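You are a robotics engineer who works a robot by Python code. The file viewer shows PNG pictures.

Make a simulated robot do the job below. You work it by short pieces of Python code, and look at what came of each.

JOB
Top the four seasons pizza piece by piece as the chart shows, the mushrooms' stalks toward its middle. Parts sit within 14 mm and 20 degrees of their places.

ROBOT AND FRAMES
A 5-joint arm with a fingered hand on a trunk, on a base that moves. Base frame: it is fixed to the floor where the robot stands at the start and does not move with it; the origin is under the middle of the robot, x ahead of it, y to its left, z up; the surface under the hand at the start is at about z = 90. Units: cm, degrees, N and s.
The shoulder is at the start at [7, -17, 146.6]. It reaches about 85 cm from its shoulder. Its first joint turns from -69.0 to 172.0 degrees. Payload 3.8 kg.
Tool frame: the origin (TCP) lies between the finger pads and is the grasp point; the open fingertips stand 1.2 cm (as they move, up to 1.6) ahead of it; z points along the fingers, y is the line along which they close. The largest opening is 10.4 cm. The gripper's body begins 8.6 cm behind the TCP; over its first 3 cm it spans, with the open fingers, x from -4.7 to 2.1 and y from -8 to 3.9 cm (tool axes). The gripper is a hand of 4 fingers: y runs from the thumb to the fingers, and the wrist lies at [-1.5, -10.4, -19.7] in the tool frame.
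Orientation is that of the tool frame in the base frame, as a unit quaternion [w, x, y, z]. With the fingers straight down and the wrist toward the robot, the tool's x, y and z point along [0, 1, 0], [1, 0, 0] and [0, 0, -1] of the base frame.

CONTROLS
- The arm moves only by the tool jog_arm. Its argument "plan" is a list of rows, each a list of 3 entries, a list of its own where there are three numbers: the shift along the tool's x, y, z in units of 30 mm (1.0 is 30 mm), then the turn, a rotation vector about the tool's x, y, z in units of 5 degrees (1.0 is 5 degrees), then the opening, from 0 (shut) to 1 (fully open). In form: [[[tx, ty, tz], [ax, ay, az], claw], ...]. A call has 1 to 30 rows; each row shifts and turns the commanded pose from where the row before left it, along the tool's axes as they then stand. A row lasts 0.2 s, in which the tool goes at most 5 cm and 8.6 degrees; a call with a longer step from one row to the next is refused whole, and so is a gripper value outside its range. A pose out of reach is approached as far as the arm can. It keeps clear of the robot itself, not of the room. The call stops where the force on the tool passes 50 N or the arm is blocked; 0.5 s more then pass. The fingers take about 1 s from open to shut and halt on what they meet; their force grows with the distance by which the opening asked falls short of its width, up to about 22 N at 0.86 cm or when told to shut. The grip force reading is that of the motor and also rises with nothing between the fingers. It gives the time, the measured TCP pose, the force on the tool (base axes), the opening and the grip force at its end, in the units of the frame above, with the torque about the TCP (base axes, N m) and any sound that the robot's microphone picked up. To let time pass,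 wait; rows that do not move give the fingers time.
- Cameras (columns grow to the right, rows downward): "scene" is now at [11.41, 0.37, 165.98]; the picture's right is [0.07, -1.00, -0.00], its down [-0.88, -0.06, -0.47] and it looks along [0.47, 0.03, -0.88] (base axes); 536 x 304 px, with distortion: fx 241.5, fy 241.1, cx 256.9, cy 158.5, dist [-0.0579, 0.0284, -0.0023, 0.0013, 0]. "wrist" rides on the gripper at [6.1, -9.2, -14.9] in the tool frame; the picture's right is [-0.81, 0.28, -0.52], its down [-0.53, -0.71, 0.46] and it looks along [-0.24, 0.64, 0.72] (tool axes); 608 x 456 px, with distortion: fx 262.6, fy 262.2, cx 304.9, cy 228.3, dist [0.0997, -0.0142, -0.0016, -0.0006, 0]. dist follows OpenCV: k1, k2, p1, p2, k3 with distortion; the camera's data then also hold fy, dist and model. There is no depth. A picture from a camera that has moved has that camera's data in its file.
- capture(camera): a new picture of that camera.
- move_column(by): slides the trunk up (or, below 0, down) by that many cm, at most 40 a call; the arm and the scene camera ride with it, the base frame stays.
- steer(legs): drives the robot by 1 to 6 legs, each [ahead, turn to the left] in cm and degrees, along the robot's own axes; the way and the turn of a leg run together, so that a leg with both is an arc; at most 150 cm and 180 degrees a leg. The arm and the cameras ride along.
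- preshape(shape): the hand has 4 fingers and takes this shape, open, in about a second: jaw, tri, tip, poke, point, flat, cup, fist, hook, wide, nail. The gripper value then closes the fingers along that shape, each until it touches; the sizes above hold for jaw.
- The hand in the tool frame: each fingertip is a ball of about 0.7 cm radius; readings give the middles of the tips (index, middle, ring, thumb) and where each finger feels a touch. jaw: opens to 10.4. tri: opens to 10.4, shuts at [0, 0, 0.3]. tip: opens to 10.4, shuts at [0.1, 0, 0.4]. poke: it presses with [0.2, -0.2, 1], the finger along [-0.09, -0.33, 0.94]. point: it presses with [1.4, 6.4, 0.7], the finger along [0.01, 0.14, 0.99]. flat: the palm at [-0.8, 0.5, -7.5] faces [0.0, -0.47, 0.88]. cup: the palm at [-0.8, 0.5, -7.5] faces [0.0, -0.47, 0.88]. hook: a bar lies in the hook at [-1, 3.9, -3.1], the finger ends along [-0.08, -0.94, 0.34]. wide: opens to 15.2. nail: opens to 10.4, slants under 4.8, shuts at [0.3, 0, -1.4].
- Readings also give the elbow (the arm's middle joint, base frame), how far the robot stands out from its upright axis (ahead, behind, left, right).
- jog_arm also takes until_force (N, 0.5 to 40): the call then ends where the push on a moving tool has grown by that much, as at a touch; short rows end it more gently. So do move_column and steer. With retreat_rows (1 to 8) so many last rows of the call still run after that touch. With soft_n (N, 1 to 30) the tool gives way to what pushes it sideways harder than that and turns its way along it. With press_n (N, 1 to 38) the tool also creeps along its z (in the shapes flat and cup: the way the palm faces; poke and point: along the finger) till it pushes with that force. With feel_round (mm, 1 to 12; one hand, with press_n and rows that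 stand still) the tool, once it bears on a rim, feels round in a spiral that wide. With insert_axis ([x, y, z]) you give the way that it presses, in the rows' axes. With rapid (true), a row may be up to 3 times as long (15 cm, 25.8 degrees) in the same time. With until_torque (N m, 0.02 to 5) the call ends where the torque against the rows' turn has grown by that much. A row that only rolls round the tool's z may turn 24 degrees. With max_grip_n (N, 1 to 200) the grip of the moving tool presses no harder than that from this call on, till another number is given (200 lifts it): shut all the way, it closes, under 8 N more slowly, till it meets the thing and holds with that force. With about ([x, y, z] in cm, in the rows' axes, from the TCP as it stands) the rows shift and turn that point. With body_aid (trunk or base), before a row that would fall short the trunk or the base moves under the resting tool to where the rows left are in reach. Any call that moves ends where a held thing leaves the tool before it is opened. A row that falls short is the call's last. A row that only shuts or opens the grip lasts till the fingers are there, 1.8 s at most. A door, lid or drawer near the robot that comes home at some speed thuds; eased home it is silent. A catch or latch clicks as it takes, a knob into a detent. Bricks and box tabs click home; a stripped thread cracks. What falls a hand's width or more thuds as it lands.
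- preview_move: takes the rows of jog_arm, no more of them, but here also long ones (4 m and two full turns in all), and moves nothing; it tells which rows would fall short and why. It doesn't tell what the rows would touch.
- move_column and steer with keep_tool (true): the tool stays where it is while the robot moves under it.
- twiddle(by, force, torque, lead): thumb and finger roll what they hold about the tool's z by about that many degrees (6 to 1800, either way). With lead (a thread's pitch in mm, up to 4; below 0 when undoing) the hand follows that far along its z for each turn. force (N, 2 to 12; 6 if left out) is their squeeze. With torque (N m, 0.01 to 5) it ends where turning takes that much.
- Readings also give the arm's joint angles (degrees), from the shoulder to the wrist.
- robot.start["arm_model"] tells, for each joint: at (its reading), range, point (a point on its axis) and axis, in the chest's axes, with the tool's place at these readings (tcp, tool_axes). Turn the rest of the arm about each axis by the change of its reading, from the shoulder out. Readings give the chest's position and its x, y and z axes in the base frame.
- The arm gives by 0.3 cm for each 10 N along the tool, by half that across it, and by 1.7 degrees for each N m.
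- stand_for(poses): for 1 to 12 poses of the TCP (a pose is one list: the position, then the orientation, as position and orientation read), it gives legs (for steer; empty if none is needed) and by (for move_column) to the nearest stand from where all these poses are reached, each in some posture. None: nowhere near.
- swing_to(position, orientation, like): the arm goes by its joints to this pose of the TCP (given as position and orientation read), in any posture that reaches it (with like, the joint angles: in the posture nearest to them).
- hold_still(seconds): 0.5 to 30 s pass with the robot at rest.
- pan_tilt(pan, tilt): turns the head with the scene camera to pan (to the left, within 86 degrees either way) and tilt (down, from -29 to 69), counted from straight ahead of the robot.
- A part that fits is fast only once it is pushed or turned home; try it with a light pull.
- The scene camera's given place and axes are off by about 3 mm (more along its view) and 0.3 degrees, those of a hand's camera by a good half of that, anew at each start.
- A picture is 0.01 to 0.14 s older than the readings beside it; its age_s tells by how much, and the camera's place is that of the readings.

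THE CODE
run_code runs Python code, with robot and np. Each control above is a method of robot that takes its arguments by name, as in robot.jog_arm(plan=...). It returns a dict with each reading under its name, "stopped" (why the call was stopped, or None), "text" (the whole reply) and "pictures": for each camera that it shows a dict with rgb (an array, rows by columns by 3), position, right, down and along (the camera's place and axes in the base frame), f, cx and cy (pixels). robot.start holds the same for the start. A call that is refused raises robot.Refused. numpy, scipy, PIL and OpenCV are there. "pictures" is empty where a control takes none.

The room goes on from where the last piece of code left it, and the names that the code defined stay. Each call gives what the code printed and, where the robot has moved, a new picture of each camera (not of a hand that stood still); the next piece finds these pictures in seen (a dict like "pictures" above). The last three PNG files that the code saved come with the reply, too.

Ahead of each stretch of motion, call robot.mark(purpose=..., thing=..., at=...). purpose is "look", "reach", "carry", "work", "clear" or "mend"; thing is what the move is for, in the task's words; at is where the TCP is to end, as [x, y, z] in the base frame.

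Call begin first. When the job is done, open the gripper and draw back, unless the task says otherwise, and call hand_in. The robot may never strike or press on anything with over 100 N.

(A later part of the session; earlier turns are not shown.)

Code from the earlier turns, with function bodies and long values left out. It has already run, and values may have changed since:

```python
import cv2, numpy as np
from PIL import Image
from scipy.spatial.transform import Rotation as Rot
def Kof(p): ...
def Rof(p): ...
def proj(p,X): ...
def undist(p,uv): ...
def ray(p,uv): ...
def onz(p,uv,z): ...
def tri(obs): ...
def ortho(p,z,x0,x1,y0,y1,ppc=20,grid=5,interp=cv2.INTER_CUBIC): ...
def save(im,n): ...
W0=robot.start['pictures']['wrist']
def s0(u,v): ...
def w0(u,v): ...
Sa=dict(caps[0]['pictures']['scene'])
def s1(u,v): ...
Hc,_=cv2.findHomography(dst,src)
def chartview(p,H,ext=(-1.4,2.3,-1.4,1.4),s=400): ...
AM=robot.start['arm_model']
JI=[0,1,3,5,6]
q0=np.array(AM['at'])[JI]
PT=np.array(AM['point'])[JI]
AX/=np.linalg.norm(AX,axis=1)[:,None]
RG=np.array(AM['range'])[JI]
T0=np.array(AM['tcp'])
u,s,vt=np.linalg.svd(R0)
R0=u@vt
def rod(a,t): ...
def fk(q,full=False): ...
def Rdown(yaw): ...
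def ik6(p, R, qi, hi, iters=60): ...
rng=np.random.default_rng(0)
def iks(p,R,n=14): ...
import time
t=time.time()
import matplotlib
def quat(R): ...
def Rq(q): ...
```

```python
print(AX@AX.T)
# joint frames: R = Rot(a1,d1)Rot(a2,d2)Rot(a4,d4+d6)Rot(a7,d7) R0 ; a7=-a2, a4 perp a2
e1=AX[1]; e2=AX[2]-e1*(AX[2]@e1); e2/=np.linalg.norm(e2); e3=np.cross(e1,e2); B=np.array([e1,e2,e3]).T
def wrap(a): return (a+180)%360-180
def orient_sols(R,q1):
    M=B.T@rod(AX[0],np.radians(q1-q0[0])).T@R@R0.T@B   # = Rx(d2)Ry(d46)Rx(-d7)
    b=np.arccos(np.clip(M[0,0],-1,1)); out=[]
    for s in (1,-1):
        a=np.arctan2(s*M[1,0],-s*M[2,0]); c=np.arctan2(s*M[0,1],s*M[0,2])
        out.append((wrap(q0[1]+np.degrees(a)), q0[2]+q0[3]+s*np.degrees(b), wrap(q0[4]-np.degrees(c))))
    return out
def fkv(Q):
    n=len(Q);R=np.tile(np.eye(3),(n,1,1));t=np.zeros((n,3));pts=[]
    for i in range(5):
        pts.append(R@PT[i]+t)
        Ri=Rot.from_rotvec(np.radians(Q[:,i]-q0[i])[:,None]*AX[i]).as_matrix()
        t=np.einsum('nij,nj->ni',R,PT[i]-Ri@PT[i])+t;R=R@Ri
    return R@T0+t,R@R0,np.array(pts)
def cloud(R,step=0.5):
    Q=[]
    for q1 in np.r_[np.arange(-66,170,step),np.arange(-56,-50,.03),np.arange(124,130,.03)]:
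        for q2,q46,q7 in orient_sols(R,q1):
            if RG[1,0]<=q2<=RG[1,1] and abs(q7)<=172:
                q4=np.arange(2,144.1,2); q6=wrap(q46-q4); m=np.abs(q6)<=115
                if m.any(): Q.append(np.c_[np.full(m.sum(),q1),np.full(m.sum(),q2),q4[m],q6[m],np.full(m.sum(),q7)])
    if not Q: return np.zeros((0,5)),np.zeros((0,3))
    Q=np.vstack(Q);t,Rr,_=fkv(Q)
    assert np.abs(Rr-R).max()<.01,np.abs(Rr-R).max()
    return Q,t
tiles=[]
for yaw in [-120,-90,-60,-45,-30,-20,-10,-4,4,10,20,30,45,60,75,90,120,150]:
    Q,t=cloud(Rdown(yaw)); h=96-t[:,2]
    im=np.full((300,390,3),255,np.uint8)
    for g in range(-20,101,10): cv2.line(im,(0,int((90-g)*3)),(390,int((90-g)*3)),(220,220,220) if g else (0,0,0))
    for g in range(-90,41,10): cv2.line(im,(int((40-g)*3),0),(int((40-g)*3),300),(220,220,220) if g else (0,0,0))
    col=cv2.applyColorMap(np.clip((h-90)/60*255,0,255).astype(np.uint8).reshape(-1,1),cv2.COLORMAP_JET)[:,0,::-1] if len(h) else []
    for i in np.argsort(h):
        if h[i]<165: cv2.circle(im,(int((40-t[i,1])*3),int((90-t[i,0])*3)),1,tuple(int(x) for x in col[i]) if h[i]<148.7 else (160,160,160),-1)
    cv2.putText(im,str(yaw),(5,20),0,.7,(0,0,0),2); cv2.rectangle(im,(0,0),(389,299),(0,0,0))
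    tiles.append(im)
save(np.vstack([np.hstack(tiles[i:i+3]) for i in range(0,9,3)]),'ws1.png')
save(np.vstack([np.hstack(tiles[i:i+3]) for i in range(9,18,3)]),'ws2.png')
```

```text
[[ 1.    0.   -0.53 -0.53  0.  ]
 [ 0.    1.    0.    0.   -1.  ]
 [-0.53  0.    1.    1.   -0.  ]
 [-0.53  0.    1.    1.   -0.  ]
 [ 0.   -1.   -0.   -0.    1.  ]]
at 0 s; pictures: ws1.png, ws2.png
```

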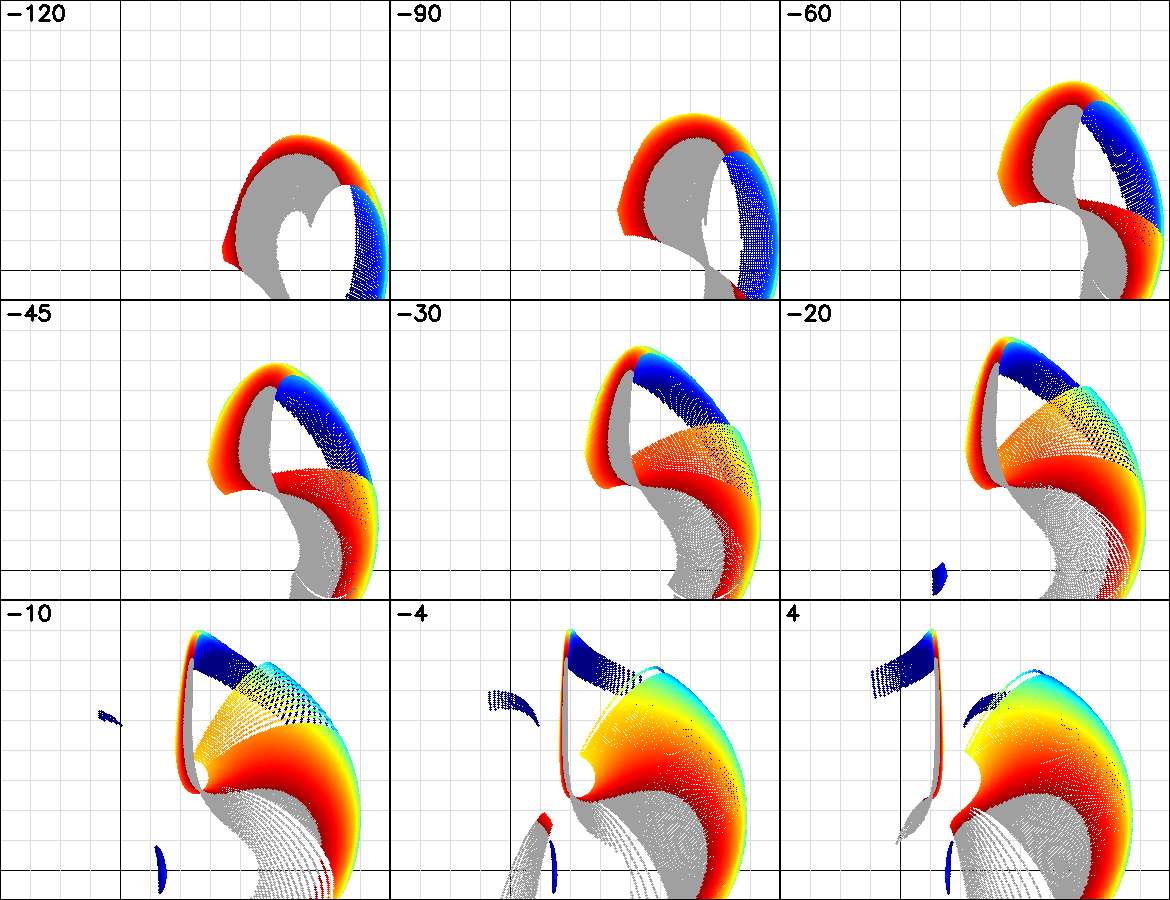

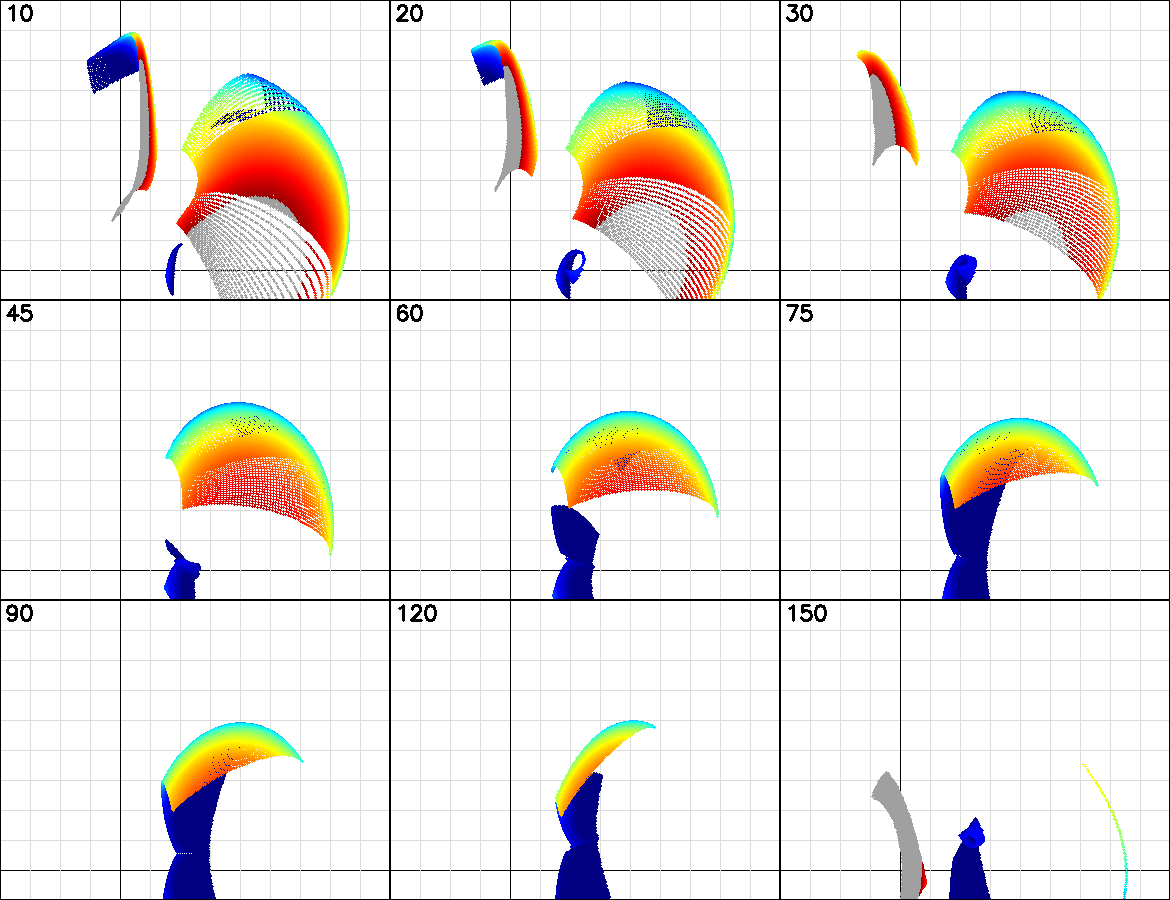

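```python
h1,h2,h3=Hc[:,0],Hc[:,1],Hc[:,2]
lam=1/np.sqrt(np.linalg.norm(h1)*np.linalg.norm(h2))*np.sign(h3[2])
Rs=Rof(Sa); cu=Rs.T@(h1*lam);cv=Rs.T@(h2*lam);cc=Rs.T@(h3*lam)
print(cu,cv,cc,np.linalg.norm(cu),np.linalg.norm(cv),cu@cv, 'lean from vertical',np.degrees(np.arccos(cv[2]/np.linalg.norm(cv))))
def chart_px(c,r): 
    q=Hc@np.array([c/400-1.4,1.4-r/400,1]);q=q/q[2]; return proj(Sa,Sa['position']+50*q@Rs)[0]
Xn,e=tri([(Sa,chart_px(1258,922)),(W0,w0(117,27))]);print('N',Xn,e)
Xh,e=tri([(Sa,chart_px(1392,829)),(W0,w0(199,17))]);print('H',Xh,e)
def chart3(c,r,s): return Sa['position']+s*(cc+cu*(c/400-1.4)+cv*(1.4-r/400))
s=np.linalg.norm(Xn-Sa['position'])/np.linalg.norm(chart3(1258,922,1)-Sa['position']);print('scale',s); CS=s
th=np.radians(25.3);nv=np.array([np.cos(th),np.sin(th),0]);uv_=np.array([np.sin(th),-np.cos(th),0])
for nme,(c,r) in dict(TL=(90,85),TR=(1422,80),BL=(95,1030),BR=(1428,1030),C=(559,558)).items():
    X=chart3(c,r,s);print(nme,X,X@nv,X@uv_)
for nme,(c,r) in dict(FL=(37,612),FR=(1075,130),NR=(1345,710),NL=(307,1193)).items():
    X=np.array([95-r/17,35-c/17,95.6]);X=onz(Sa,proj(Sa,X),95.15)[0];print(nme,X,X@nv,X@uv_)
im=Image.fromarray(Sa['rgb'])
im.crop((150,150,450,304)).resize((1500,770),Image.BICUBIC).save('s0.png')
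Image.fromarray(W0['rgb']).crop((0,270,460,456)).resize((1380,558),Image.BICUBIC).save('w0.png')
Image.fromarray(W0['rgb']).crop((0,0,240,320)).resize((960,1280),Image.BICUBIC).save('w1.png')
```

```text
[ 0.42 -0.9  -0.01] [0.45 0.21 0.87] [ 5.32  1.05 -4.76] 0.9993715876445466 1.0006288075058591 -0.004147682772120349 lean from vertical 29.69761221256575
N [82.72 -8.67 95.91] [np.float64(0.17332223140615213), np.float64(0.4623708782397806)]
H [ 85.87 -11.89  98.49] [np.float64(0.40525756544576197), np.float64(1.0304415142699441)]
scale 12.602012774653412
TL [ 78.98  30.05 119.19] 84.24315464706142 6.5839007549629365
TR [ 96.84  -7.89 118.86] 84.17913766703228 48.52048800764252
BL [65.61 23.8  93.31] 69.48510690806506 6.523685826250864
BR [ 83.41 -14.21  92.84] 69.34290116063136 48.49060465612922
C [ 78.52  13.62 106.07] 76.8065558913681 21.240525579801087
FL [59.3  33.03 95.15] 67.73203978417688 -4.518628296819322
FR [ 87.84 -28.42  95.15] 67.26852595424992 63.23086975181748
NR [ 53.5  -44.4   95.15] 29.39529043389892 63.00796698798503
NL [24.91 17.05 95.15] 29.805282903297883 -4.7668304921322555
at 0 s; pictures: s0.png, w0.png, w1.png
```

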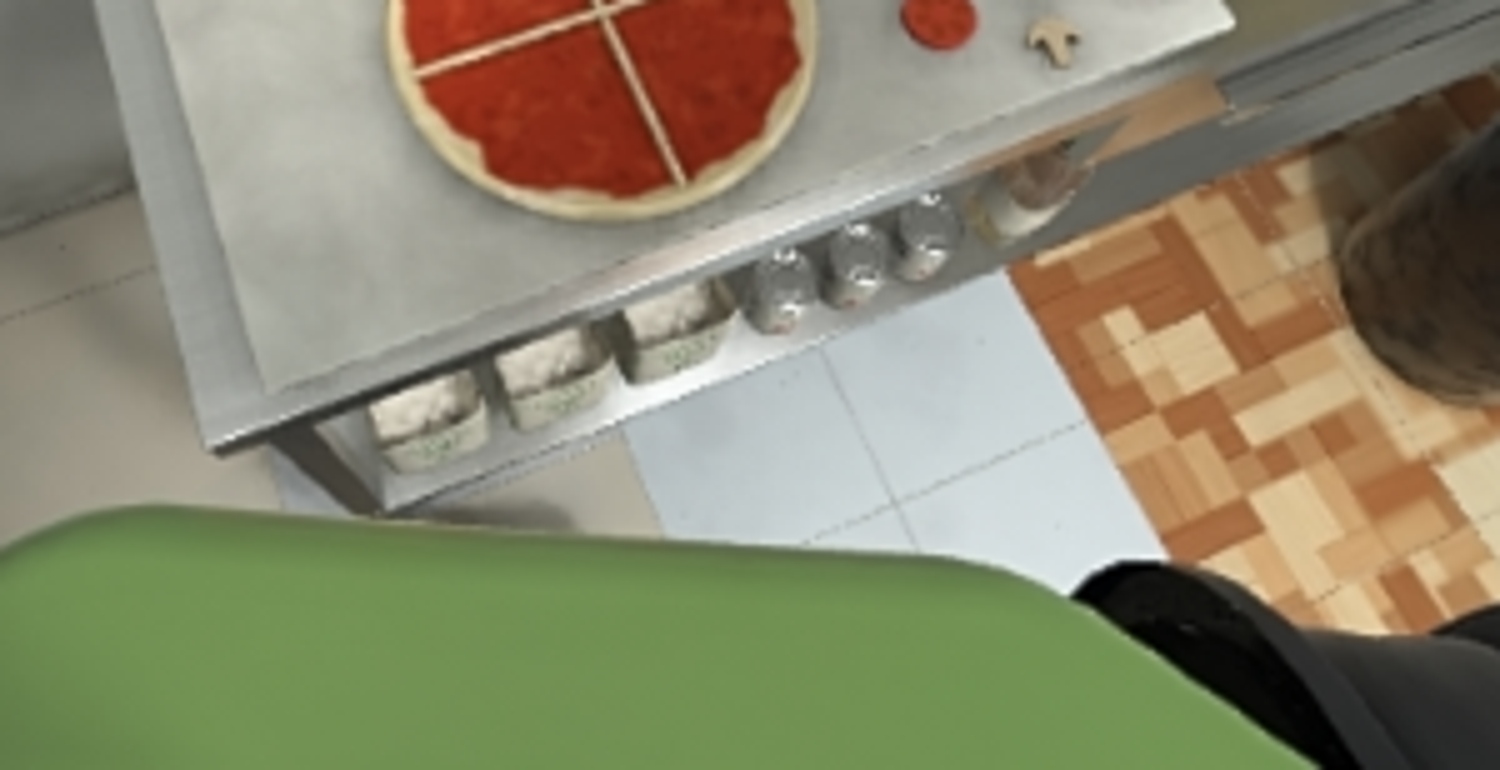

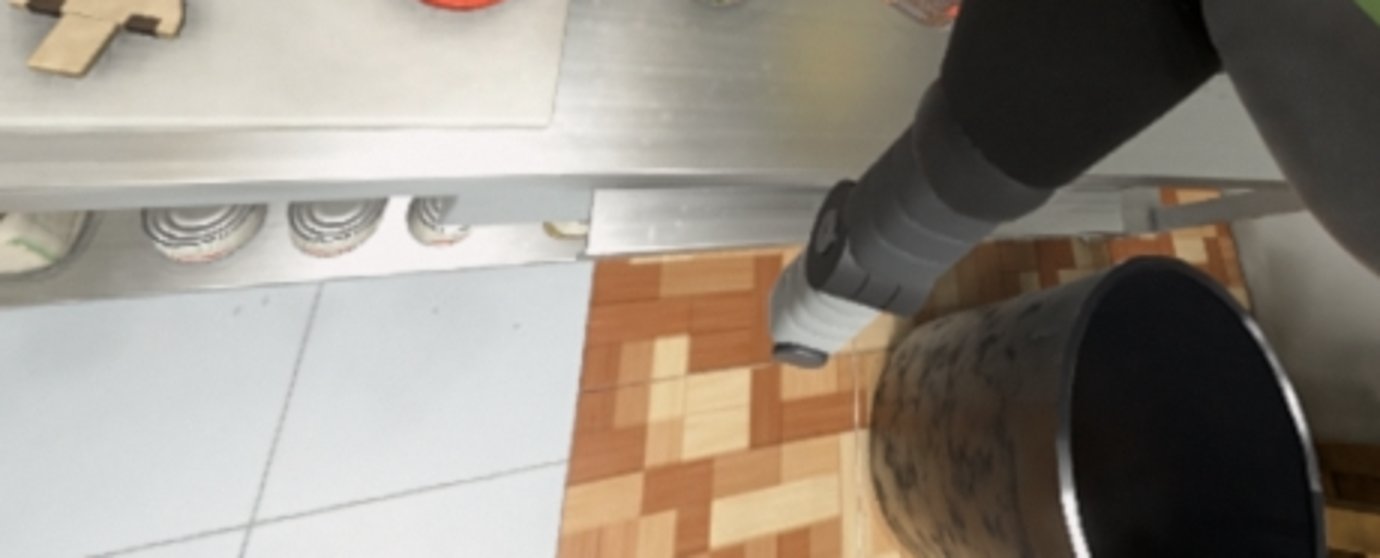

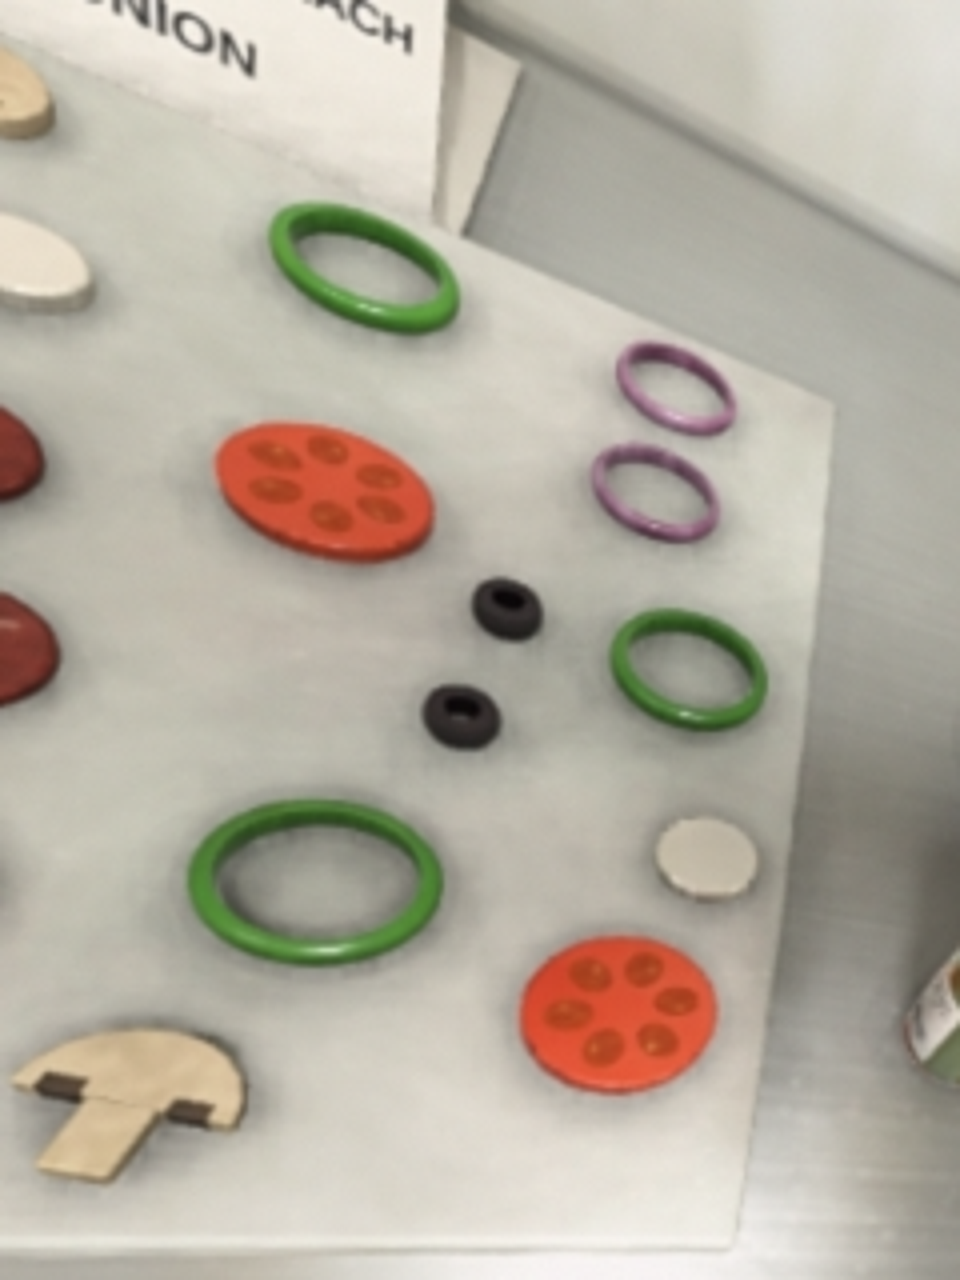

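```python
def line3(pa,ua,pb,ub):
    da=ray(pa,ua);db=ray(pb,ub);nb=np.cross(db[0],db[1])
    return np.array([pa['position']+d*((pb['position']-pa['position'])@nb)/(d@nb) for d in da])
sc=lambda u,v:(150+u/5-.4,150+v/5-.4); wc=lambda u,v:(u/3-.33,270+v/3-.33)
L=line3(Sa,[sc(390,510),sc(1005,265)],W0,[wc(0,307),wc(585,258)]);print('shelf',L,L@nv,L@uv_)
for z in (20,30,40): 
    L=onz(Sa,[sc(390,510),sc(1005,265)],z);print(z,L@nv,L@uv_)
L=onz(Sa,[sc(208,445),sc(1210,75)],94);print('top edge',L,L@nv,L@uv_)
L=onz(W0,[wc(0,185),wc(585,175)],94);print('top edge w',L,L@nv,L@uv_)
L=onz(Sa,[sc(270,435),sc(310,425)],90);print('leg',L,L@nv,L@uv_)
print('tile',tri([(Sa,sc(895,500)),(W0,wc(247,527))]))
print('shadow',onz(Sa,[sc(420,515),sc(520,500),sc(570,525)],0))
print('chest edge',onz(Sa,[sc(150,503),sc(950,557)],0),onz(Sa,[sc(150,503),sc(950,557)],25))
print('bin',tri([(Sa,(535,150)),(W0,wc(1064,480))]),onz(Sa,[(418,200),(440,228)],0))
print('spice',tri([(Sa,s0(1478,712)),(W0,w0(521,465))]))
print('oilcap',onz(Sa,[(468,66)],115))
print('bowl',tri([(Sa,s0(1362,555)),(W0,w0(558,362))]))
```

```text
shelf [[ 27.43  18.82  15.77]
 [ 61.98 -56.5   16.9 ]] [32.84 31.89] [-5.29 77.57]
20 [32.22 31.44] [-5.02 76.05]
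30 [30.73 30.01] [-4.36 71.15]
40 [29.24 28.57] [-3.71 66.25]
top edge [[ 21.87  20.18  94.  ]
 [ 50.01 -42.55  94.  ]] [28.4  27.03] [-8.9  59.84]
top edge w [[ 46.39 -32.82  94.  ]
 [ 52.7  -47.03  94.  ]] [27.91 27.54] [49.5  65.04]
leg [[23.34 17.58 90.  ]
 [24.12 15.21 90.  ]] [28.61 28.3 ] [-5.92 -3.44]
tile (array([ 34.4 , -44.98,   0.56]), [np.float64(0.1938685970451234), np.float64(0.4664608879719816)])
shadow [[28.78 16.79  0.  ]
 [31.55  3.95  0.  ]
 [28.88 -2.74  0.  ]]
chest edge [[ 27.59  52.34   0.  ]
 [ 27.89 -51.72   0.  ]] [[ 25.15  44.51  25.  ]
 [ 25.4  -43.87  25.  ]]
bin (array([ 43.37, -55.43, 120.01]), [np.float64(25.97667168651596), np.float64(154.26649524084127)]) [[  72.46 -112.62    0.  ]
 [  52.87 -123.19    0.  ]]
spice (array([ 65.47, -47.64,  99.91]), [np.float64(0.32709362502845135), np.float64(0.8054274252554802)])
oilcap [[ 74.74 -60.67 115.  ]]
bowl (array([ 82.7 , -46.88,  94.15]), [np.float64(0.10315719864687303), np.float64(0.19799652494370407)])
at 0 s; pictures: none, as the robot has not moved
```

```python
def pv(plan):
    try:
        r=robot.preview_move(plan=plan); return r
    except robot.Refused as e: return {'text':'REF '+str(e)}
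r=pv([[[0,0,1],[0,0,0],1]]*8); print(r)
for nm,row in dict(up=[[0,0,-1],[0,0,0],1],left=[[1,0,0],[0,0,0],1],back=[[0,-1,0],[0,0,0],1],fwd=[[0,1,0],[0,0,0],1],yawL=[[0,0,0],[0,0,-1.5],1],yawR=[[0,0,0],[0,0,1.5],1]).items():
    print(nm,pv([row]*10)['text'],'\n')
```

```text
{'stopped': None, 'text': "would fall short: row 1, 2, 3, 4, 5, 6, 7, 8 (row 1: the arm can't take that pose from this posture; short by 2.8 cm and 0.0 degrees; no clear posture reaches the last pose from here; with body_aid the robot looks for a place from which the rows are in reach)\nfingertips at the last pose, as now bent (base frame): [[58.9, -49.0, 91.0], [59.0, -50.7, 90.9], [59.0, -52.4, 91.3], [47.2, -49.6, 91.1]]", 'would fall short': "row 1, 2, 3, 4, 5, 6, 7, 8 (row 1: the arm can't take that pose from this posture; short by 2.8 cm and 0.0 degrees; no clear posture reaches the last pose from here; with body_aid the robot looks for a place from which the rows are in reach)", 'fingertips at the last pose, as now bent (base frame)': [[58.9, -49.0, 91.0], [59.0, -50.7, 90.9], [59.0, -52.4, 91.3], [47.2, -49.6, 91.1]], 'pictures': {}}
up would fall short: row 1, 2, 3, 4, 5, 6, 7, 8, 9, 10 (row 1: the arm can't take that pose from this posture; short by 2.9 cm and 0.0 degrees; the last pose is in reach with the trunk moved by -20.0 cm; with body_aid the robot looks for a place from which the rows are in reach)
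fingertips at the last pose, as now bent (base frame): [[58.9, -49.0, 145.0], [59.0, -50.7, 144.9], [59.0, -52.4, 145.3], [47.2, -49.6, 145.1]] 

left would fall short: row 1, 7, 8, 9, 10 (row 1: the arm can't take that pose from this posture; short by 1.1 cm and 0.0 degrees; no clear posture reaches the last pose from here; with body_aid the robot looks for a place from which the rows are in reach)
fingertips at the last pose, as now bent (base frame): [[58.9, -19.0, 115.0], [59.0, -20.7, 114.9], [59.0, -22.4, 115.3], [47.2, -19.6, 115.1]] 

back would fall short: row 1, 2, 3, 4, 5, 6, 7, 8, 9, 10 (row 1: the arm can't take that pose from this posture; short by 2.8 cm and 0.0 degrees; no clear posture reaches the last pose from here; it does with the base -30.0 cm ahead and 0.0 to the left; with body_aid the robot looks for a place from which the rows are in reach)
fingertips at the last pose, as now bent (base frame): [[28.9, -49.0, 115.0], [29.0, -50.7, 114.9], [29.0, -52.4, 115.3], [17.2, -49.6, 115.1]] 

fwd would fall short: row 1, 2, 3, 4, 5, 6, 7, 8, 9, 10 (row 1: the arm can't take that pose from this posture; short by 2.8 cm and 0.0 degrees; no clear posture reaches the last pose from here; it does with the base 30.0 cm ahead and 0.0 to the left; with body_aid the robot looks for a place from which the rows are in reach)
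fingertips at the last pose, as now bent (base frame): [[88.9, -49.0, 115.0], [89.0, -50.7, 114.9], [89.0, -52.4, 115.3], [77.2, -49.6, 115.1]] 

yawL would fall short: row 1, 2, 3, 4, 5, 6, 7, 8, 9, 10 (row 1: the arm can't take that pose from this posture; short by 0.1 cm and 7.0 degrees; no clear posture reaches the last pose from here; with body_aid the robot looks for a place from which the rows are in reach)
fingertips at the last pose, as now bent (base frame): [[54.0, -43.9, 115.0], [55.7, -44.2, 114.9], [57.3, -44.7, 115.3], [51.6, -55.3, 115.1]] 

yawR would fall short: row 1, 2, 3, 4, 5, 6, 7, 8, 9, 10 (row 1: the arm can't take that pose from this posture; short by 0.1 cm and 7.0 degrees; another posture of the arm reaches the last pose; with body_aid the robot looks for a place from which the rows are in reach)
fingertips at the last pose, as now bent (base frame): [[55.2, -55.1, 115.0], [53.6, -55.6, 114.9], [51.9, -56.1, 115.3], [51.6, -43.9, 115.1]]
at 0 s; pictures: scene, wrist
```

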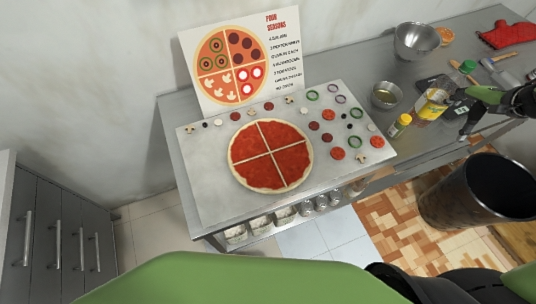

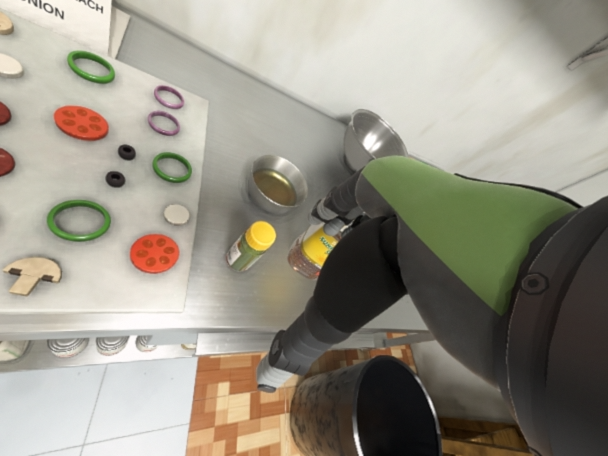

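```python
a=Sa['rgb'][225:275,200:320].astype(float); a=np.clip((a-60)*2,0,255).astype(np.uint8)
Image.fromarray(a).resize((1440,600),Image.BICUBIC).save('s0.png')
def opx(c,r): return np.array([95-r/17,35-c/17])
items={'salA':opx(390,499),'salB':opx(594,406),'salC':opx(874,539),'salD':opx(948,620),
'ringA':opx(875,295),'ringB':opx(1147,420),'ringC':opx(1110,638),
'olA':opx(212,577),'olB':opx(1063,453),'olC':opx(1092,527),
'M1':opx(126,612),'M2':opx(489,458),'M3':opx(722,343),'M4':opx(1131,746),
'tomA':opx(969,446),'tomB':opx(1243,629),'tomC':opx(1001,722),
'chA':opx(290,550),'chB':opx(815,426),'chC':opx(1226,528),'on1':opx(1015,221),'on2':opx(1057,313)}
PC=onz(Sa,proj(Sa,np.r_[opx(618,744),95.6]),96.2)[0][:2]
tg={'sal':[(2.75,2.75),(2.75,9.45),(7,7),(9.45,2.75)],'ring':[(-3.3,3.3),(-3.7,8.7),(-8.7,3.7)],'tom':[(3.3,-3.3),(8.7,-3.7),(3.7,-8.7)],'M':[(-2.75,-2.75),(-9.45,-2.75),(-7,-7),(-2.75,-9.45)]}
pz=lambda u,v: PC+u*uv_[:2]+v*nv[:2]
def ik5(p,qi,zt=np.array([0,0,-1.]),iters=50):
    # p in chest frame; tool z along zt; yaw free
    q=np.array(qi,float)
    for it in range(iters):
        t,Rr,pts,axs=fk(q,True); z=Rr[:,2]
        e=np.r_[p-t,30*(zt-z)]
        if np.linalg.norm(e)<1e-4: break
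        J=np.r_[np.cross(axs,t-pts).T,30*np.cross(axs,z).T]
        d=np.linalg.solve(J.T@J+0.01*np.eye(5),J.T@e); m=np.abs(d).max()
        if m>.25:d*=.25/m
        q=np.clip(q+np.degrees(d),RG[:,0],RG[:,1])
    t,Rr,pts,axs=fk(q,True); z=Rr[:,2]; J=np.r_[np.cross(axs,t-pts).T,30*np.cross(axs,z).T]
    return q,np.linalg.norm(np.r_[p-t,30*(zt-z)]),np.linalg.svd(J)[1][-1]
def yawof(R): return np.degrees(np.arctan2(R[1,1],R[0,1]))
def toRob(xy,hd,b=(0,0)):
    c,s=np.cos(np.radians(hd)),np.sin(np.radians(hd)); d=np.array(xy[:2])-b; return np.array([c*d[0]+s*d[1],-s*d[0]+c*d[1]])
qf=np.array([30,0,70,-60,0.]); print(ik5(np.array([50,-15.5,-35.]),qf))
qf=ik5(np.array([50,-15.5,-35.]),qf)[0]
allp=dict(items); 
for k,v in tg.items():
    for i,t in enumerate(v): allp['T'+k+str(i)]=pz(*t)
for hd,h in [(20,125),(20,135),(20,118)]:
    print('heading',hd,'h',h)
    for k,v in allp.items():
        xy=toRob(v,hd); q,e,sv=ik5(np.r_[xy,95.5-h],qf); q2,e2,sv2=ik5(np.r_[xy,101.5-h],q)
        print('%7s'%k,xy.round(0),q.round(0),'err %.2f sv %.1f yaw %.0f | up6: err %.2f sv %.1f yaw %.0f'%(e,sv,yawof(fk(q)[1])+hd,e2,sv2,yawof(fk(q2)[1])+hd),'elbow z %.0f'%(fk(q,True)[2][2][2]+h))
```

```text
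.  58.] err 0.00 sv 9.8 yaw -37 | up6: err 0.00 sv 9.9 yaw -43 elbow z 107
  ringA [ 67. -42.] [ 43.  22.  54. -65.  27.] err 0.00 sv 8.2 yaw -18 | up6: err 0.00 sv 9.4 yaw -19 elbow z 114
  ringB [ 55. -55.] [ 30.  36.  67. -80.  58.] err 0.00 sv 9.8 yaw -52 | up6: err 0.00 sv 10.2 yaw -56 elbow z 113
  ringC [ 44. -48.] [  11.   38.   97. -109.   87.] err 0.00 sv 5.3 yaw -75 | up6: err 4.63 sv 4.8 yaw -81 elbow z 109
    olA [65.  0.] [ 35. -14.  71. -72. -20.] err 0.00 sv 11.8 yaw 45 | up6: err 0.00 sv 12.7 yaw 46 elbow z 110
    olB [ 55. -49.] [ 24.  33.  78. -85.  56.] err 0.00 sv 10.7 yaw -46 | up6: err 0.00 sv 10.9 yaw -50 elbow z 110
    olC [ 50. -49.] [ 18.  36.  87. -94.  68.] err 0.00 sv 9.1 yaw -57 | up6: err 0.00 sv 9.4 yaw -62 elbow z 110
     M1 [65.  6.] [ 38. -19.  65. -70. -25.] err 0.00 sv 10.5 yaw 52 | up6: err 0.00 sv 11.5 yaw 54 elbow z 111
     M2 [ 66. -17.] [ 33.   2.  77. -73.   3.] err 0.00 sv 13.1 yaw 17 | up6: err 0.00 sv 13.8 yaw 17 elbow z 108
     M3 [ 68. -33.] [ 38.  15.  65. -69.  20.] err 0.00 sv 10.5 yaw -5 | up6: err 0.00 sv 11.4 yaw -7 elbow z 111
     M4 [ 37. -47.] [   7.   38.  104. -115.  105.] err 6.12 sv 1.0 yaw -89 | up6: err 24.62 sv 1.9 yaw -67 elbow z 109
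   tomA [ 57. -44.] [ 24.  29.  82. -82.  47.] err 0.00 sv 11.5 yaw -34 | up6: err 0.00 sv 11.7 yaw -37 elbow z 109
   tomB [ 41. -56.] [  26.   40.   69. -115.  112.] err 1.64 sv 0.8 yaw -116 | up6: err 8.36 sv 0.5 yaw -116 elbow z 113
   tomC [ 41. -40.] [  -0.   36.  116. -105.   76.] err 0.00 sv 6.8 yaw -52 | up6: err 4.05 sv 6.5 yaw -58 elbow z 107
    chA [65. -5.] [ 33. -10.  76. -73. -14.] err 0.00 sv 12.8 yaw 37 | up6: err 0.00 sv 13.6 yaw 38 elbow z 109
    chB [ 61. -36.] [ 28.  20.  82. -78.  31.] err 0.00 sv 12.5 yaw -15 | up6: err 0.00 sv 12.8 yaw -18 elbow z 108
    chC [ 47. -57.] [ 23.  40.  73. -97.  82.] err 0.00 sv 7.5 yaw -79 | up6: err 0.00 sv 7.8 yaw -84 elbow z 113
    on1 [ 69. -51.] [ 60.  27.  18. -46.  22.] err 0.82 sv 1.5 yaw -22 | up6: err 0.00 sv 3.8 yaw -24 elbow z 122
    on2 [ 63. -52.] [ 42.  30.  51. -66.  39.] err 0.00 sv 7.5 yaw -34 | up6: err 0.00 sv 8.7 yaw -36 elbow z 115
  Tsal0 [ 50. -21.] [  8.   8. 116. -87.  14.] err 0.00 sv 12.6 yaw 8 | up6: err 0.00 sv 12.4 yaw 7 elbow z 102
  Tsal1 [ 57. -21.] [ 18.   6. 101. -83.  10.] err 0.00 sv 13.8 yaw 10 | up6: err 0.00 sv 13.7 yaw 10 elbow z 104
  Tsal2 [ 55. -25.] [ 15.  12. 105. -85.  19.] err 0.00 sv 13.2 yaw 1 | up6: err 0.00 sv 13.1 yaw -1 elbow z 104
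  Tsal3 [ 51. -28.] [  9.  17. 112. -88.  29.] err 0.00 sv 12.3 yaw -6 | up6: err 0.00 sv 12.2 yaw -9 elbow z 103
 Tring0 [ 50. -15.] [  8.  -1. 116. -87.  -1.] err 0.00 sv 12.8 yaw 21 | up6: err 0.00 sv 12.5 yaw 21 elbow z 102
 Tring1 [ 56. -14.] [ 16.  -2. 104. -84.  -2.] err 0.00 sv 13.7 yaw 22 | up6: err 0.00 sv 13.6 yaw 23 elbow z 103
 Tring2 [ 50. -10.] [  9.  -8. 115. -87. -14.] err 0.00 sv 12.6 yaw 32 | up6: err 0.00 sv 12.5 yaw 34 elbow z 102
  Ttom0 [ 44. -22.] [ -2.  12. 127. -90.  20.] err 0.00 sv 11.5 yaw 4 | up6: err 0.00 sv 11.2 yaw 2 elbow z 102
  Ttom1 [ 44. -28.] [ -1.  20. 124. -91.  35.] err 0.00 sv 11.0 yaw -9 | up6: err 0.00 sv 10.9 yaw -13 elbow z 103
  Ttom2 [ 39. -23.] [-11.  16. 135. -90.  26.] err 0.00 sv 10.4 yaw 1 | up6: err 0.00 sv 10.1 yaw -2 elbow z 102
    TM0 [ 44. -16.] [ -1.   1. 127. -89.   2.] err 0.00 sv 11.6 yaw 18 | up6: err 0.00 sv 11.3 yaw 18 elbow z 101
    TM1 [ 44. -10.] [ -1. -10. 127. -89. -17.] err 0.00 sv 11.3 yaw 34 | up6: err 0.00 sv 11.1 yaw 36 elbow z 102
    TM2 [ 40. -12.] [ -9.  -6. 134. -89. -10.] err 0.00 sv 10.6 yaw 27 | up6: err 0.00 sv 10.3 yaw 29 elbow z 101
    TM3 [ 38. -17.] [-13.   3. 138. -88.   5.] err 0.00 sv 10.3 yaw 17 | up6: err 1.56 sv 10.2 yaw 16 elbow z 101
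heading 20 h 118
   salA [ 66. -11.] [ 47.  -5.  89. -99.  -5.] err 0.00 sv 14.3 yaw 27 | up6: err 0.00 sv 14.1 yaw 27 elbow z 97
   salB [ 67. -24.] [ 48.   9.  86. -97.  10.] err 0.00 sv 13.3 yaw 5 | up6: err 0.00 sv 13.2 yaw 6 elbow z 98
   salC [ 54. -37.] [  34.   28.  109. -115.   40.] err 1.06 sv 12.4 yaw -30 | up6: err 6.08 sv 12.5 yaw -27 elbow z 95
   salD [ 48. -40.] [  30.   34.  117. -115.   56.] err 8.44 sv 10.5 yaw -42 | up6: err 14.85 sv 11.0 yaw -40 elbow z 95
  ringA [ 67. -42.] [ 54.  24.  68. -90.  24.] err 0.00 sv 10.1 yaw -20 | up6: err 0.00 sv 9.9 yaw -18 elbow z 102
  ringB [ 55. -55.] [  43.   41.   78. -105.   52.] err 0.00 sv 10.6 yaw -56 | up6: err 0.00 sv 10.5 yaw -53 elbow z 101
  ringC [ 44. -48.] [  36.   42.  103. -115.   87.] err 17.76 sv 5.9 yaw -77 | up6: err 21.82 sv 8.2 yaw -70 elbow z 99
    olA [65.  0.] [ 48. -16.  83. -97. -18.] err 0.00 sv 13.3 yaw 47 | up6: err 0.00 sv 13.1 yaw 46 elbow z 99
    olB [ 55. -49.] [  40.   38.   89. -110.   51.] err 0.00 sv 11.4 yaw -51 | up6: err 0.23 sv 11.4 yaw -48 elbow z 99
    olC [ 50. -49.] [  35.   41.   96. -115.   63.] err 3.07 sv 10.5 yaw -61 | up6: err 6.49 sv 11.0 yaw -56 elbow z 99
     M1 [65.  6.] [ 50. -21.  77. -94. -22.] err 0.00 sv 12.2 yaw 55 | up6: err 0.00 sv 12.1 yaw 54 elbow z 100
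     M2 [ 66. -17.] [ 47.   2.  89. -99.   2.] err 0.00 sv 14.1 yaw 17 | up6: err 0.00 sv 13.9 yaw 17 elbow z 97
     M3 [ 68. -33.] [ 51.  17.  78. -94.  18.] err 0.00 sv 11.9 yaw -7 | up6: err 0.00 sv 11.7 yaw -6 elbow z 100
     M4 [ 37. -47.] [  49.   25.  144. -101.   93.] err 59.60 sv 1.0 yaw -51 | up6: err 63.78 sv 1.0 yaw -53 elbow z 100
   tomA [ 57. -44.] [  40.   32.   93. -109.   43.] err 0.00 sv 12.0 yaw -39 | up6: err 0.00 sv 12.1 yaw -37 elbow z 98
   tomB [ 41. -56.] [  45.   47.   78. -115.  106.] err 17.82 sv 2.9 yaw -108 | up6: err 17.91 sv 7.6 yaw -89 elbow z 104
   tomC [ 41. -40.] [  55.   22.  143. -115.  102.] err 55.79 sv 0.3 yaw -52 | up6: err 57.33 sv 0.4 yaw -50 elbow z 102
    chA [65. -5.] [ 47. -11.  87. -99. -13.] err 0.00 sv 14.1 yaw 39 | up6: err 0.00 sv 13.9 yaw 38 elbow z 97
    chB [ 61. -36.] [  43.   23.   93. -104.   28.] err 0.00 sv 13.0 yaw -19 | up6: err 0.00 sv 12.9 yaw -18 elbow z 97
    chC [ 47. -57.] [  38.   47.   83. -115.   73.] err 2.80 sv 9.5 yaw -80 | up6: err 5.17 sv 10.2 yaw -73 elbow z 102
    on1 [ 69. -51.] [ 65.  30.  43. -76.  21.] err 0.00 sv 5.8 yaw -24 | up6: err 0.00 sv 5.7 yaw -22 elbow z 108
    on2 [ 63. -52.] [ 52.  34.  65. -91.  34.] err 0.00 sv 9.4 yaw -37 | up6: err 0.00 sv 9.2 yaw -34 elbow z 103
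  Tsal0 [ 50. -21.] [  30.    9.  128. -115.   13.] err 4.42 sv 12.4 yaw 6 | up6: err 12.66 sv 12.2 yaw 6 elbow z 90
  Tsal1 [ 57. -21.] [  36.    7.  113. -112.    9.] err 0.00 sv 13.9 yaw 9 | up6: err 4.07 sv 14.0 yaw 9 elbow z 93
  Tsal2 [ 55. -25.] [  34.   13.  116. -115.   18.] err 0.26 sv 13.4 yaw -2 | up6: err 6.36 sv 13.3 yaw -1 elbow z 92
  Tsal3 [ 51. -28.] [  30.   19.  124. -115.   27.] err 4.19 sv 12.3 yaw -10 | up6: err 11.54 sv 12.3 yaw -9 elbow z 92
 Tring0 [ 50. -15.] [  30.   -1.  128. -115.   -1.] err 4.04 sv 12.6 yaw 21 | up6: err 12.29 sv 12.4 yaw 21 elbow z 90
 Tring1 [ 56. -14.] [  35.   -2.  116. -114.   -2.] err 0.00 sv 13.9 yaw 23 | up6: err 5.33 sv 13.9 yaw 23 elbow z 92
 Tring2 [ 50. -10.] [  30.   -9.  126. -115.  -13.] err 3.79 sv 12.6 yaw 34 | up6: err 11.68 sv 12.5 yaw 34 elbow z 91
  Ttom0 [ 44. -22.] [  26.   12.  142. -115.   20.] err 11.05 sv 10.8 yaw 1 | up6: err 22.46 sv 10.5 yaw 0 elbow z 89
  Ttom1 [ 44. -28.] [  26.   21.  138. -115.   35.] err 11.92 sv 10.6 yaw -13 | up6: err 25.18 sv 10.1 yaw -17 elbow z 91
  Ttom2 [ 39. -23.] [  22.   16.  144. -115.   26.] err 12.48 sv 10.4 yaw -4 | up6: err 25.36 sv 10.4 yaw -5 elbow z 89
    TM0 [ 44. -16.] [  26.    1.  142. -115.    2.] err 10.33 sv 10.9 yaw 18 | up6: err 21.51 sv 10.6 yaw 18 elbow z 89
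    TM1 [ 44. -10.] [  26.  -11.  141. -115.  -17.] err 10.61 sv 10.7 yaw 36 | up6: err 22.54 sv 10.4 yaw 37 elbow z 89
    TM2 [ 40. -12.] [  23.   -6.  144. -115.  -10.] err 11.14 sv 10.5 yaw 29 | up6: err 23.59 sv 10.5 yaw 30 elbow z 88
    TM3 [ 38. -17.] [  20.    3.  144. -115.    5.] err 10.74 sv 10.6 yaw 16 | up6: err 24.35 sv 10.6 yaw 15 elbow z 87
at 0 s; pictures: s0.png
```

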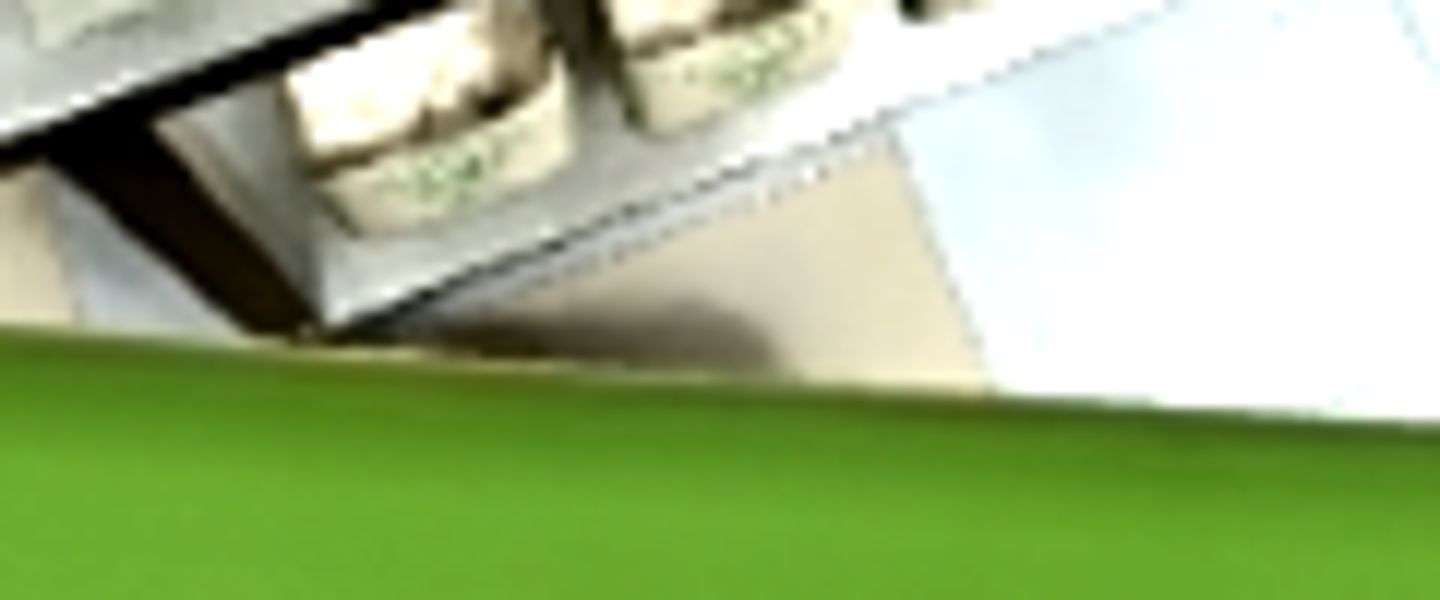

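```python
def margin(q): return min((q-RG[:,0]).min(),(RG[:,1]-q).min())
keys=[k for k in allp if not k.startswith('on') and k not in('M1',)]
cache={}
for bx in (0,-4):
  for hd in (8,11,14,17):
    for h in (132,136,140,144):
        worst=[];Y={}
        for k in keys:
            xy=toRob(allp[k],hd,(bx*np.cos(np.radians(hd)),bx*np.sin(np.radians(hd)))); q,e,sv=ik5(np.r_[xy,94.2-h],cache.get(k,qf),iters=25); q2,e2,sv2=ik5(np.r_[xy,101-h],q,iters=15)
            if e<.01: cache[k]=q
            worst.append((round(min(margin(q),margin(q2))-10*max(e,e2)),k,round(min(sv,sv2),1)));Y[k]=yawof(fk(q)[1])+hd
        worst.sort()
        print(bx,hd,h,' '.join('%s:%d/%.0f'%(k,m,s) for m,k,s in worst[:4]),'| minsv %.1f'%min(w[2] for w in worst),'yaws',[round(Y[k]) for k in('M4','TM1','M2','TM3','Ttom2','Tring0')])
```

```text
0 8 132 olA:-47/9 TM1:-19/10 M4:-3/10 Tring2:0/12 | minsv 5.8 yaws [-50, 46, 26, 25, 10, 32]
0 8 136 olA:-39/8 TM1:-14/10 TM2:1/10 Tring2:1/12 | minsv 3.4 yaws [-45, 43, 25, 23, 10, 30]
0 8 140 olA:-29/6 TM1:-7/10 chA:1/8 TM2:2/10 | minsv 1.1 yaws [-40, 39, 25, 22, 10, 29]
0 8 144 olA:-16/3 ringA:-13/1 TM1:0/11 chA:2/5 | minsv 1.1 yaws [-35, 36, 24, 20, 10, 27]
0 11 132 M4:-37/8 olA:-14/10 TM1:1/11 TM3:1/10 | minsv 6.8 yaws [-58, 43, 24, 23, 8, 29]
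0 11 136 olA:-5/9 TM1:2/11 M4:3/8 chA:3/10 | minsv 4.9 yaws [-52, 40, 23, 21, 8, 28]
0 11 140 ringA:-1360/0 olA:0/7 TM1:2/11 chA:4/9 | minsv 0.3 yaws [-45, 37, 23, 20, 8, 26]
0 11 144 ringA:-3/2 olA:1/5 TM1:3/11 Tring2:5/12 | minsv 1.7 yaws [-39, 34, 22, 19, 9, 25]
0 14 132 M4:-95/5 TM3:-9/10 tomB:-7/7 tomC:-4/10 | minsv 5.3 yaws [-70, 40, 22, 21, 5, 26]
0 14 136 M4:-26/6 olA:2/10 TM3:3/10 TM1:5/11 | minsv 5.8 yaws [-62, 37, 21, 20, 6, 25]
0 14 140 olA:3/8 M4:6/6 TM1:6/11 chA:7/10 | minsv 3.2 yaws [-53, 35, 21, 19, 7, 24]
0 14 144 ringA:1/1 olA:4/6 TM1:6/11 chA:7/8 | minsv 1.1 yaws [-44, 33, 21, 19, 8, 24]
0 17 132 M4:-264/1 tomB:-52/4 tomC:-35/8 ringC:-24/8 | minsv 0.9 yaws [-92, 37, 19, 19, 3, 23]
0 17 136 M4:-186/3 tomB:-13/4 TM3:1/10 Ttom2:4/10 | minsv 2.6 yaws [-78, 35, 19, 18, 5, 23]
0 17 140 M4:-31/3 olA:6/9 tomB:6/5 TM3:7/10 | minsv 2.6 yaws [-64, 33, 19, 18, 6, 23]
0 17 144 olA:6/7 M4:9/4 TM1:10/12 chA:10/9 | minsv 1.8 yaws [-51, 32, 19, 18, 7, 22]
-4 8 132 olA:-21/6 ringA:-20/2 TM1:0/12 Tring2:2/13 | minsv 1.7 yaws [-44, 43, 24, 24, 10, 30]
-4 8 136 M3:-1379/1 ringA:-29/1 olA:-13/3 TM1:1/12 | minsv 0.6 yaws [-41, 40, 23, 23, 10, 29]
-4 8 140 ringA:-43/1 M3:-19/0 olA:-11/1 TM1:2/12 | minsv 0.4 yaws [-37, 38, 22, 21, 10, 27]
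-4 8 144 chA:-1354/1 salA:-1354/0 ringB:-1346/0 ringA:-60/1 | minsv 0.1 yaws [-33, 35, 22, 20, 10, 26]
-4 11 132 ringA:-1392/2 olA:1/7 M4:2/10 TM1:3/12 | minsv 1.7 yaws [-51, 41, 23, 22, 8, 28]
-4 11 136 ringA:-7/2 olA:2/5 TM1:4/12 chA:5/7 | minsv 1.4 yaws [-46, 38, 22, 21, 8, 27]
-4 11 140 ringA:-36/1 M3:-1/2 olA:2/0 TM1:4/12 | minsv 0.4 yaws [-41, 36, 22, 20, 8, 26]
-4 11 144 salB:-1365/0 ringA:-52/1 M3:-30/1 olA:-19/2 | minsv 0.3 yaws [-36, 34, 21, 19, 9, 25]
-4 14 132 M4:-20/8 olA:4/8 tomC:5/11 TM1:6/12 | minsv 1.1 yaws [-59, 38, 21, 20, 6, 25]
-4 14 136 ringA:1/2 olA:4/6 M4:5/8 TM1:7/12 | minsv 1.7 yaws [-53, 36, 21, 20, 6, 25]
-4 14 140 ringA:-24/0 M3:5/1 olA:5/4 TM1:7/12 | minsv 0.2 yaws [-46, 34, 20, 19, 7, 24]
-4 14 144 ringA:-46/1 M3:-12/1 olA:-6/1 TM1:8/12 | minsv 0.7 yaws [-40, 33, 20, 19, 8, 23]
-4 17 132 M4:-67/6 tomC:1/10 tomB:3/8 TM3:4/11 | minsv 3.1 yaws [-70, 36, 19, 18, 3, 23]
-4 17 136 M4:-12/6 ringA:6/1 olA:7/7 TM3:8/11 | minsv 1.0 yaws [-62, 34, 19, 18, 5, 23]
-4 17 140 ringA:-9/1 olA:7/5 M4:8/6 M3:9/0 | minsv 0.1 yaws [-54, 33, 19, 18, 6, 22]
-4 17 144 ringA:-41/1 M3:-1/2 olA:6/0 TM1:11/12 | minsv 0.3 yaws [-45, 31, 19, 18, 7, 22]
at 0 s; pictures: none, as the robot has not moved
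```

```python
LOG=[]
def st(r,tag=''):
    global cur
    if 'position' in r: cur=r
    LOG.append((tag,r))
    print(tag,'| t %.1f'%r['t'],'stop:',r['stopped'],'p',r['position'],'yaw %.1f tilt %.1f'%(yawof(Rq(r['orientation'])),np.degrees(np.arccos(-Rq(r['orientation'])[2,2].clip(-1,1)))),'F',r['contact_force'],'w',r['grip_width'],'g',r['grasp_force'],'h',r['chest position'][2])
    return r
robot.mark(purpose='reach',thing='salami',at=[58.5,-20.8,96.0])
r=st(robot.preshape(shape='nail'),'nail');print(r['text'])
r=st(robot.steer(legs=[[0,15]]),'turn');print(r['text'])
P1={c:robot.capture(camera=c)['pictures'][c] for c in('scene','wrist')}
r=st(robot.move_column(by=-7.5),'col');print(r['text'])
```

```text
nail | t 0.9 stop: None p [53.17, -49.61, 115.33] yaw 0.0 tilt 0.0 F [0.2, 0.1, 0.6] w 10.31 g 0.1 h 146.67
t: 0.9
position: [53.17, -49.61, 115.33]
orientation: [0.0, 0.707, 0.707, 0.0]
contact_force: [0.2, 0.1, 0.6]
moment: [0.04, 0.02, 0.01]
grip_width: 10.31
grasp_force: 0.1
shape: nail
fingertips: [[0.07, 5.81, 0.37], [-0.92, -0.37, -4.23], [-2.52, -0.71, -5.01], [0.0, -5.95, 0.16]]
joint angles: [-53.0, 122.2, 0.0, 83.0, 0.0, 7.0, 122.2]
elbow: [23.41, -45.64, 155.06]
trunk travel left (down, up): [-91.9, 2.1]
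robot x, y, heading: [-0.18, 0.07, -0.2]
stands out: [59.8, 27.2, 30.9, 56.3]
chest position: [-0.0, 0.0, 146.67]
chest axes: [[1.0, 0.0, 0.0], [0.0, 1.0, 0.0003], [0.0, -0.0003, 1.0]]
head pan, tilt: [3.8, 62.1]
turn | t 2.4 stop: None p [64.27, -33.91, 115.27] yaw 15.2 tilt 0.0 F [0.1, 0.4, 0.2] w 10.4 g 0.0 h 146.64
t: 2.4
position: [64.27, -33.91, 115.27]
orientation: [0.0, 0.607, 0.794, 0.0]
contact_force: [0.1, 0.4, 0.2]
moment: [0.02, 0.02, 0.0]
grip_width: 10.4
grasp_force: 0.0
shape: nail
fingertips: [[0.13, 5.82, 0.18], [-0.87, -0.43, -4.64], [-2.52, -0.68, -5.55], [0.01, -6.01, 0.18]]
joint angles: [-53.1, 122.2, 0.0, 82.9, 0.0, 7.1, 122.2]
elbow: [34.28, -37.9, 155.25]
trunk travel left (down, up): [-91.9, 2.1]
robot x, y, heading: [-0.53, 0.05, 15.4]
stands out: [59.8, 27.2, 30.9, 56.4]
chest position: [-0.05, -0.14, 146.64]
chest axes: [[0.9644, 0.2643, 0.0004], [-0.2643, 0.9644, 0.0008], [-0.0001, -0.0009, 1.0]]
head pan, tilt: [3.8, 62.1]
col | t 3.8 stop: None p [64.36, -33.89, 107.77] yaw 15.2 tilt 0.0 F [-0.5, -0.9, -0.2] w 10.4 g 0.1 h 139.11
t: 3.8
position: [64.36, -33.89, 107.77]
orientation: [0.0, 0.607, 0.794, 0.0]
contact_force: [-0.5, -0.9, -0.2]
moment: [0.01, -0.01, 0.0]
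grip_width: 10.4
grasp_force: 0.1
shape: nail
fingertips: [[0.13, 5.82, 0.18], [-0.87, -0.43, -4.64], [-2.52, -0.68, -5.55], [0.01, -6.01, 0.18]]
joint angles: [-53.0, 122.3, 0.0, 82.8, 0.0, 7.2, 122.3]
elbow: [34.62, -37.56, 147.54]
trunk travel left (down, up): [-84.4, 9.6]
robot x, y, heading: [-0.52, 0.05, 15.4]
stands out: [59.9, 27.2, 30.9, 56.3]
chest position: [0.04, 0.06, 139.11]
chest axes: [[0.9645, 0.264, 0.0], [-0.264, 0.9645, 0.0001], [0.0, -0.0001, 1.0]]
head pan, tilt: [3.8, 62.1]
at 4 s; pictures: scene, wrist
```

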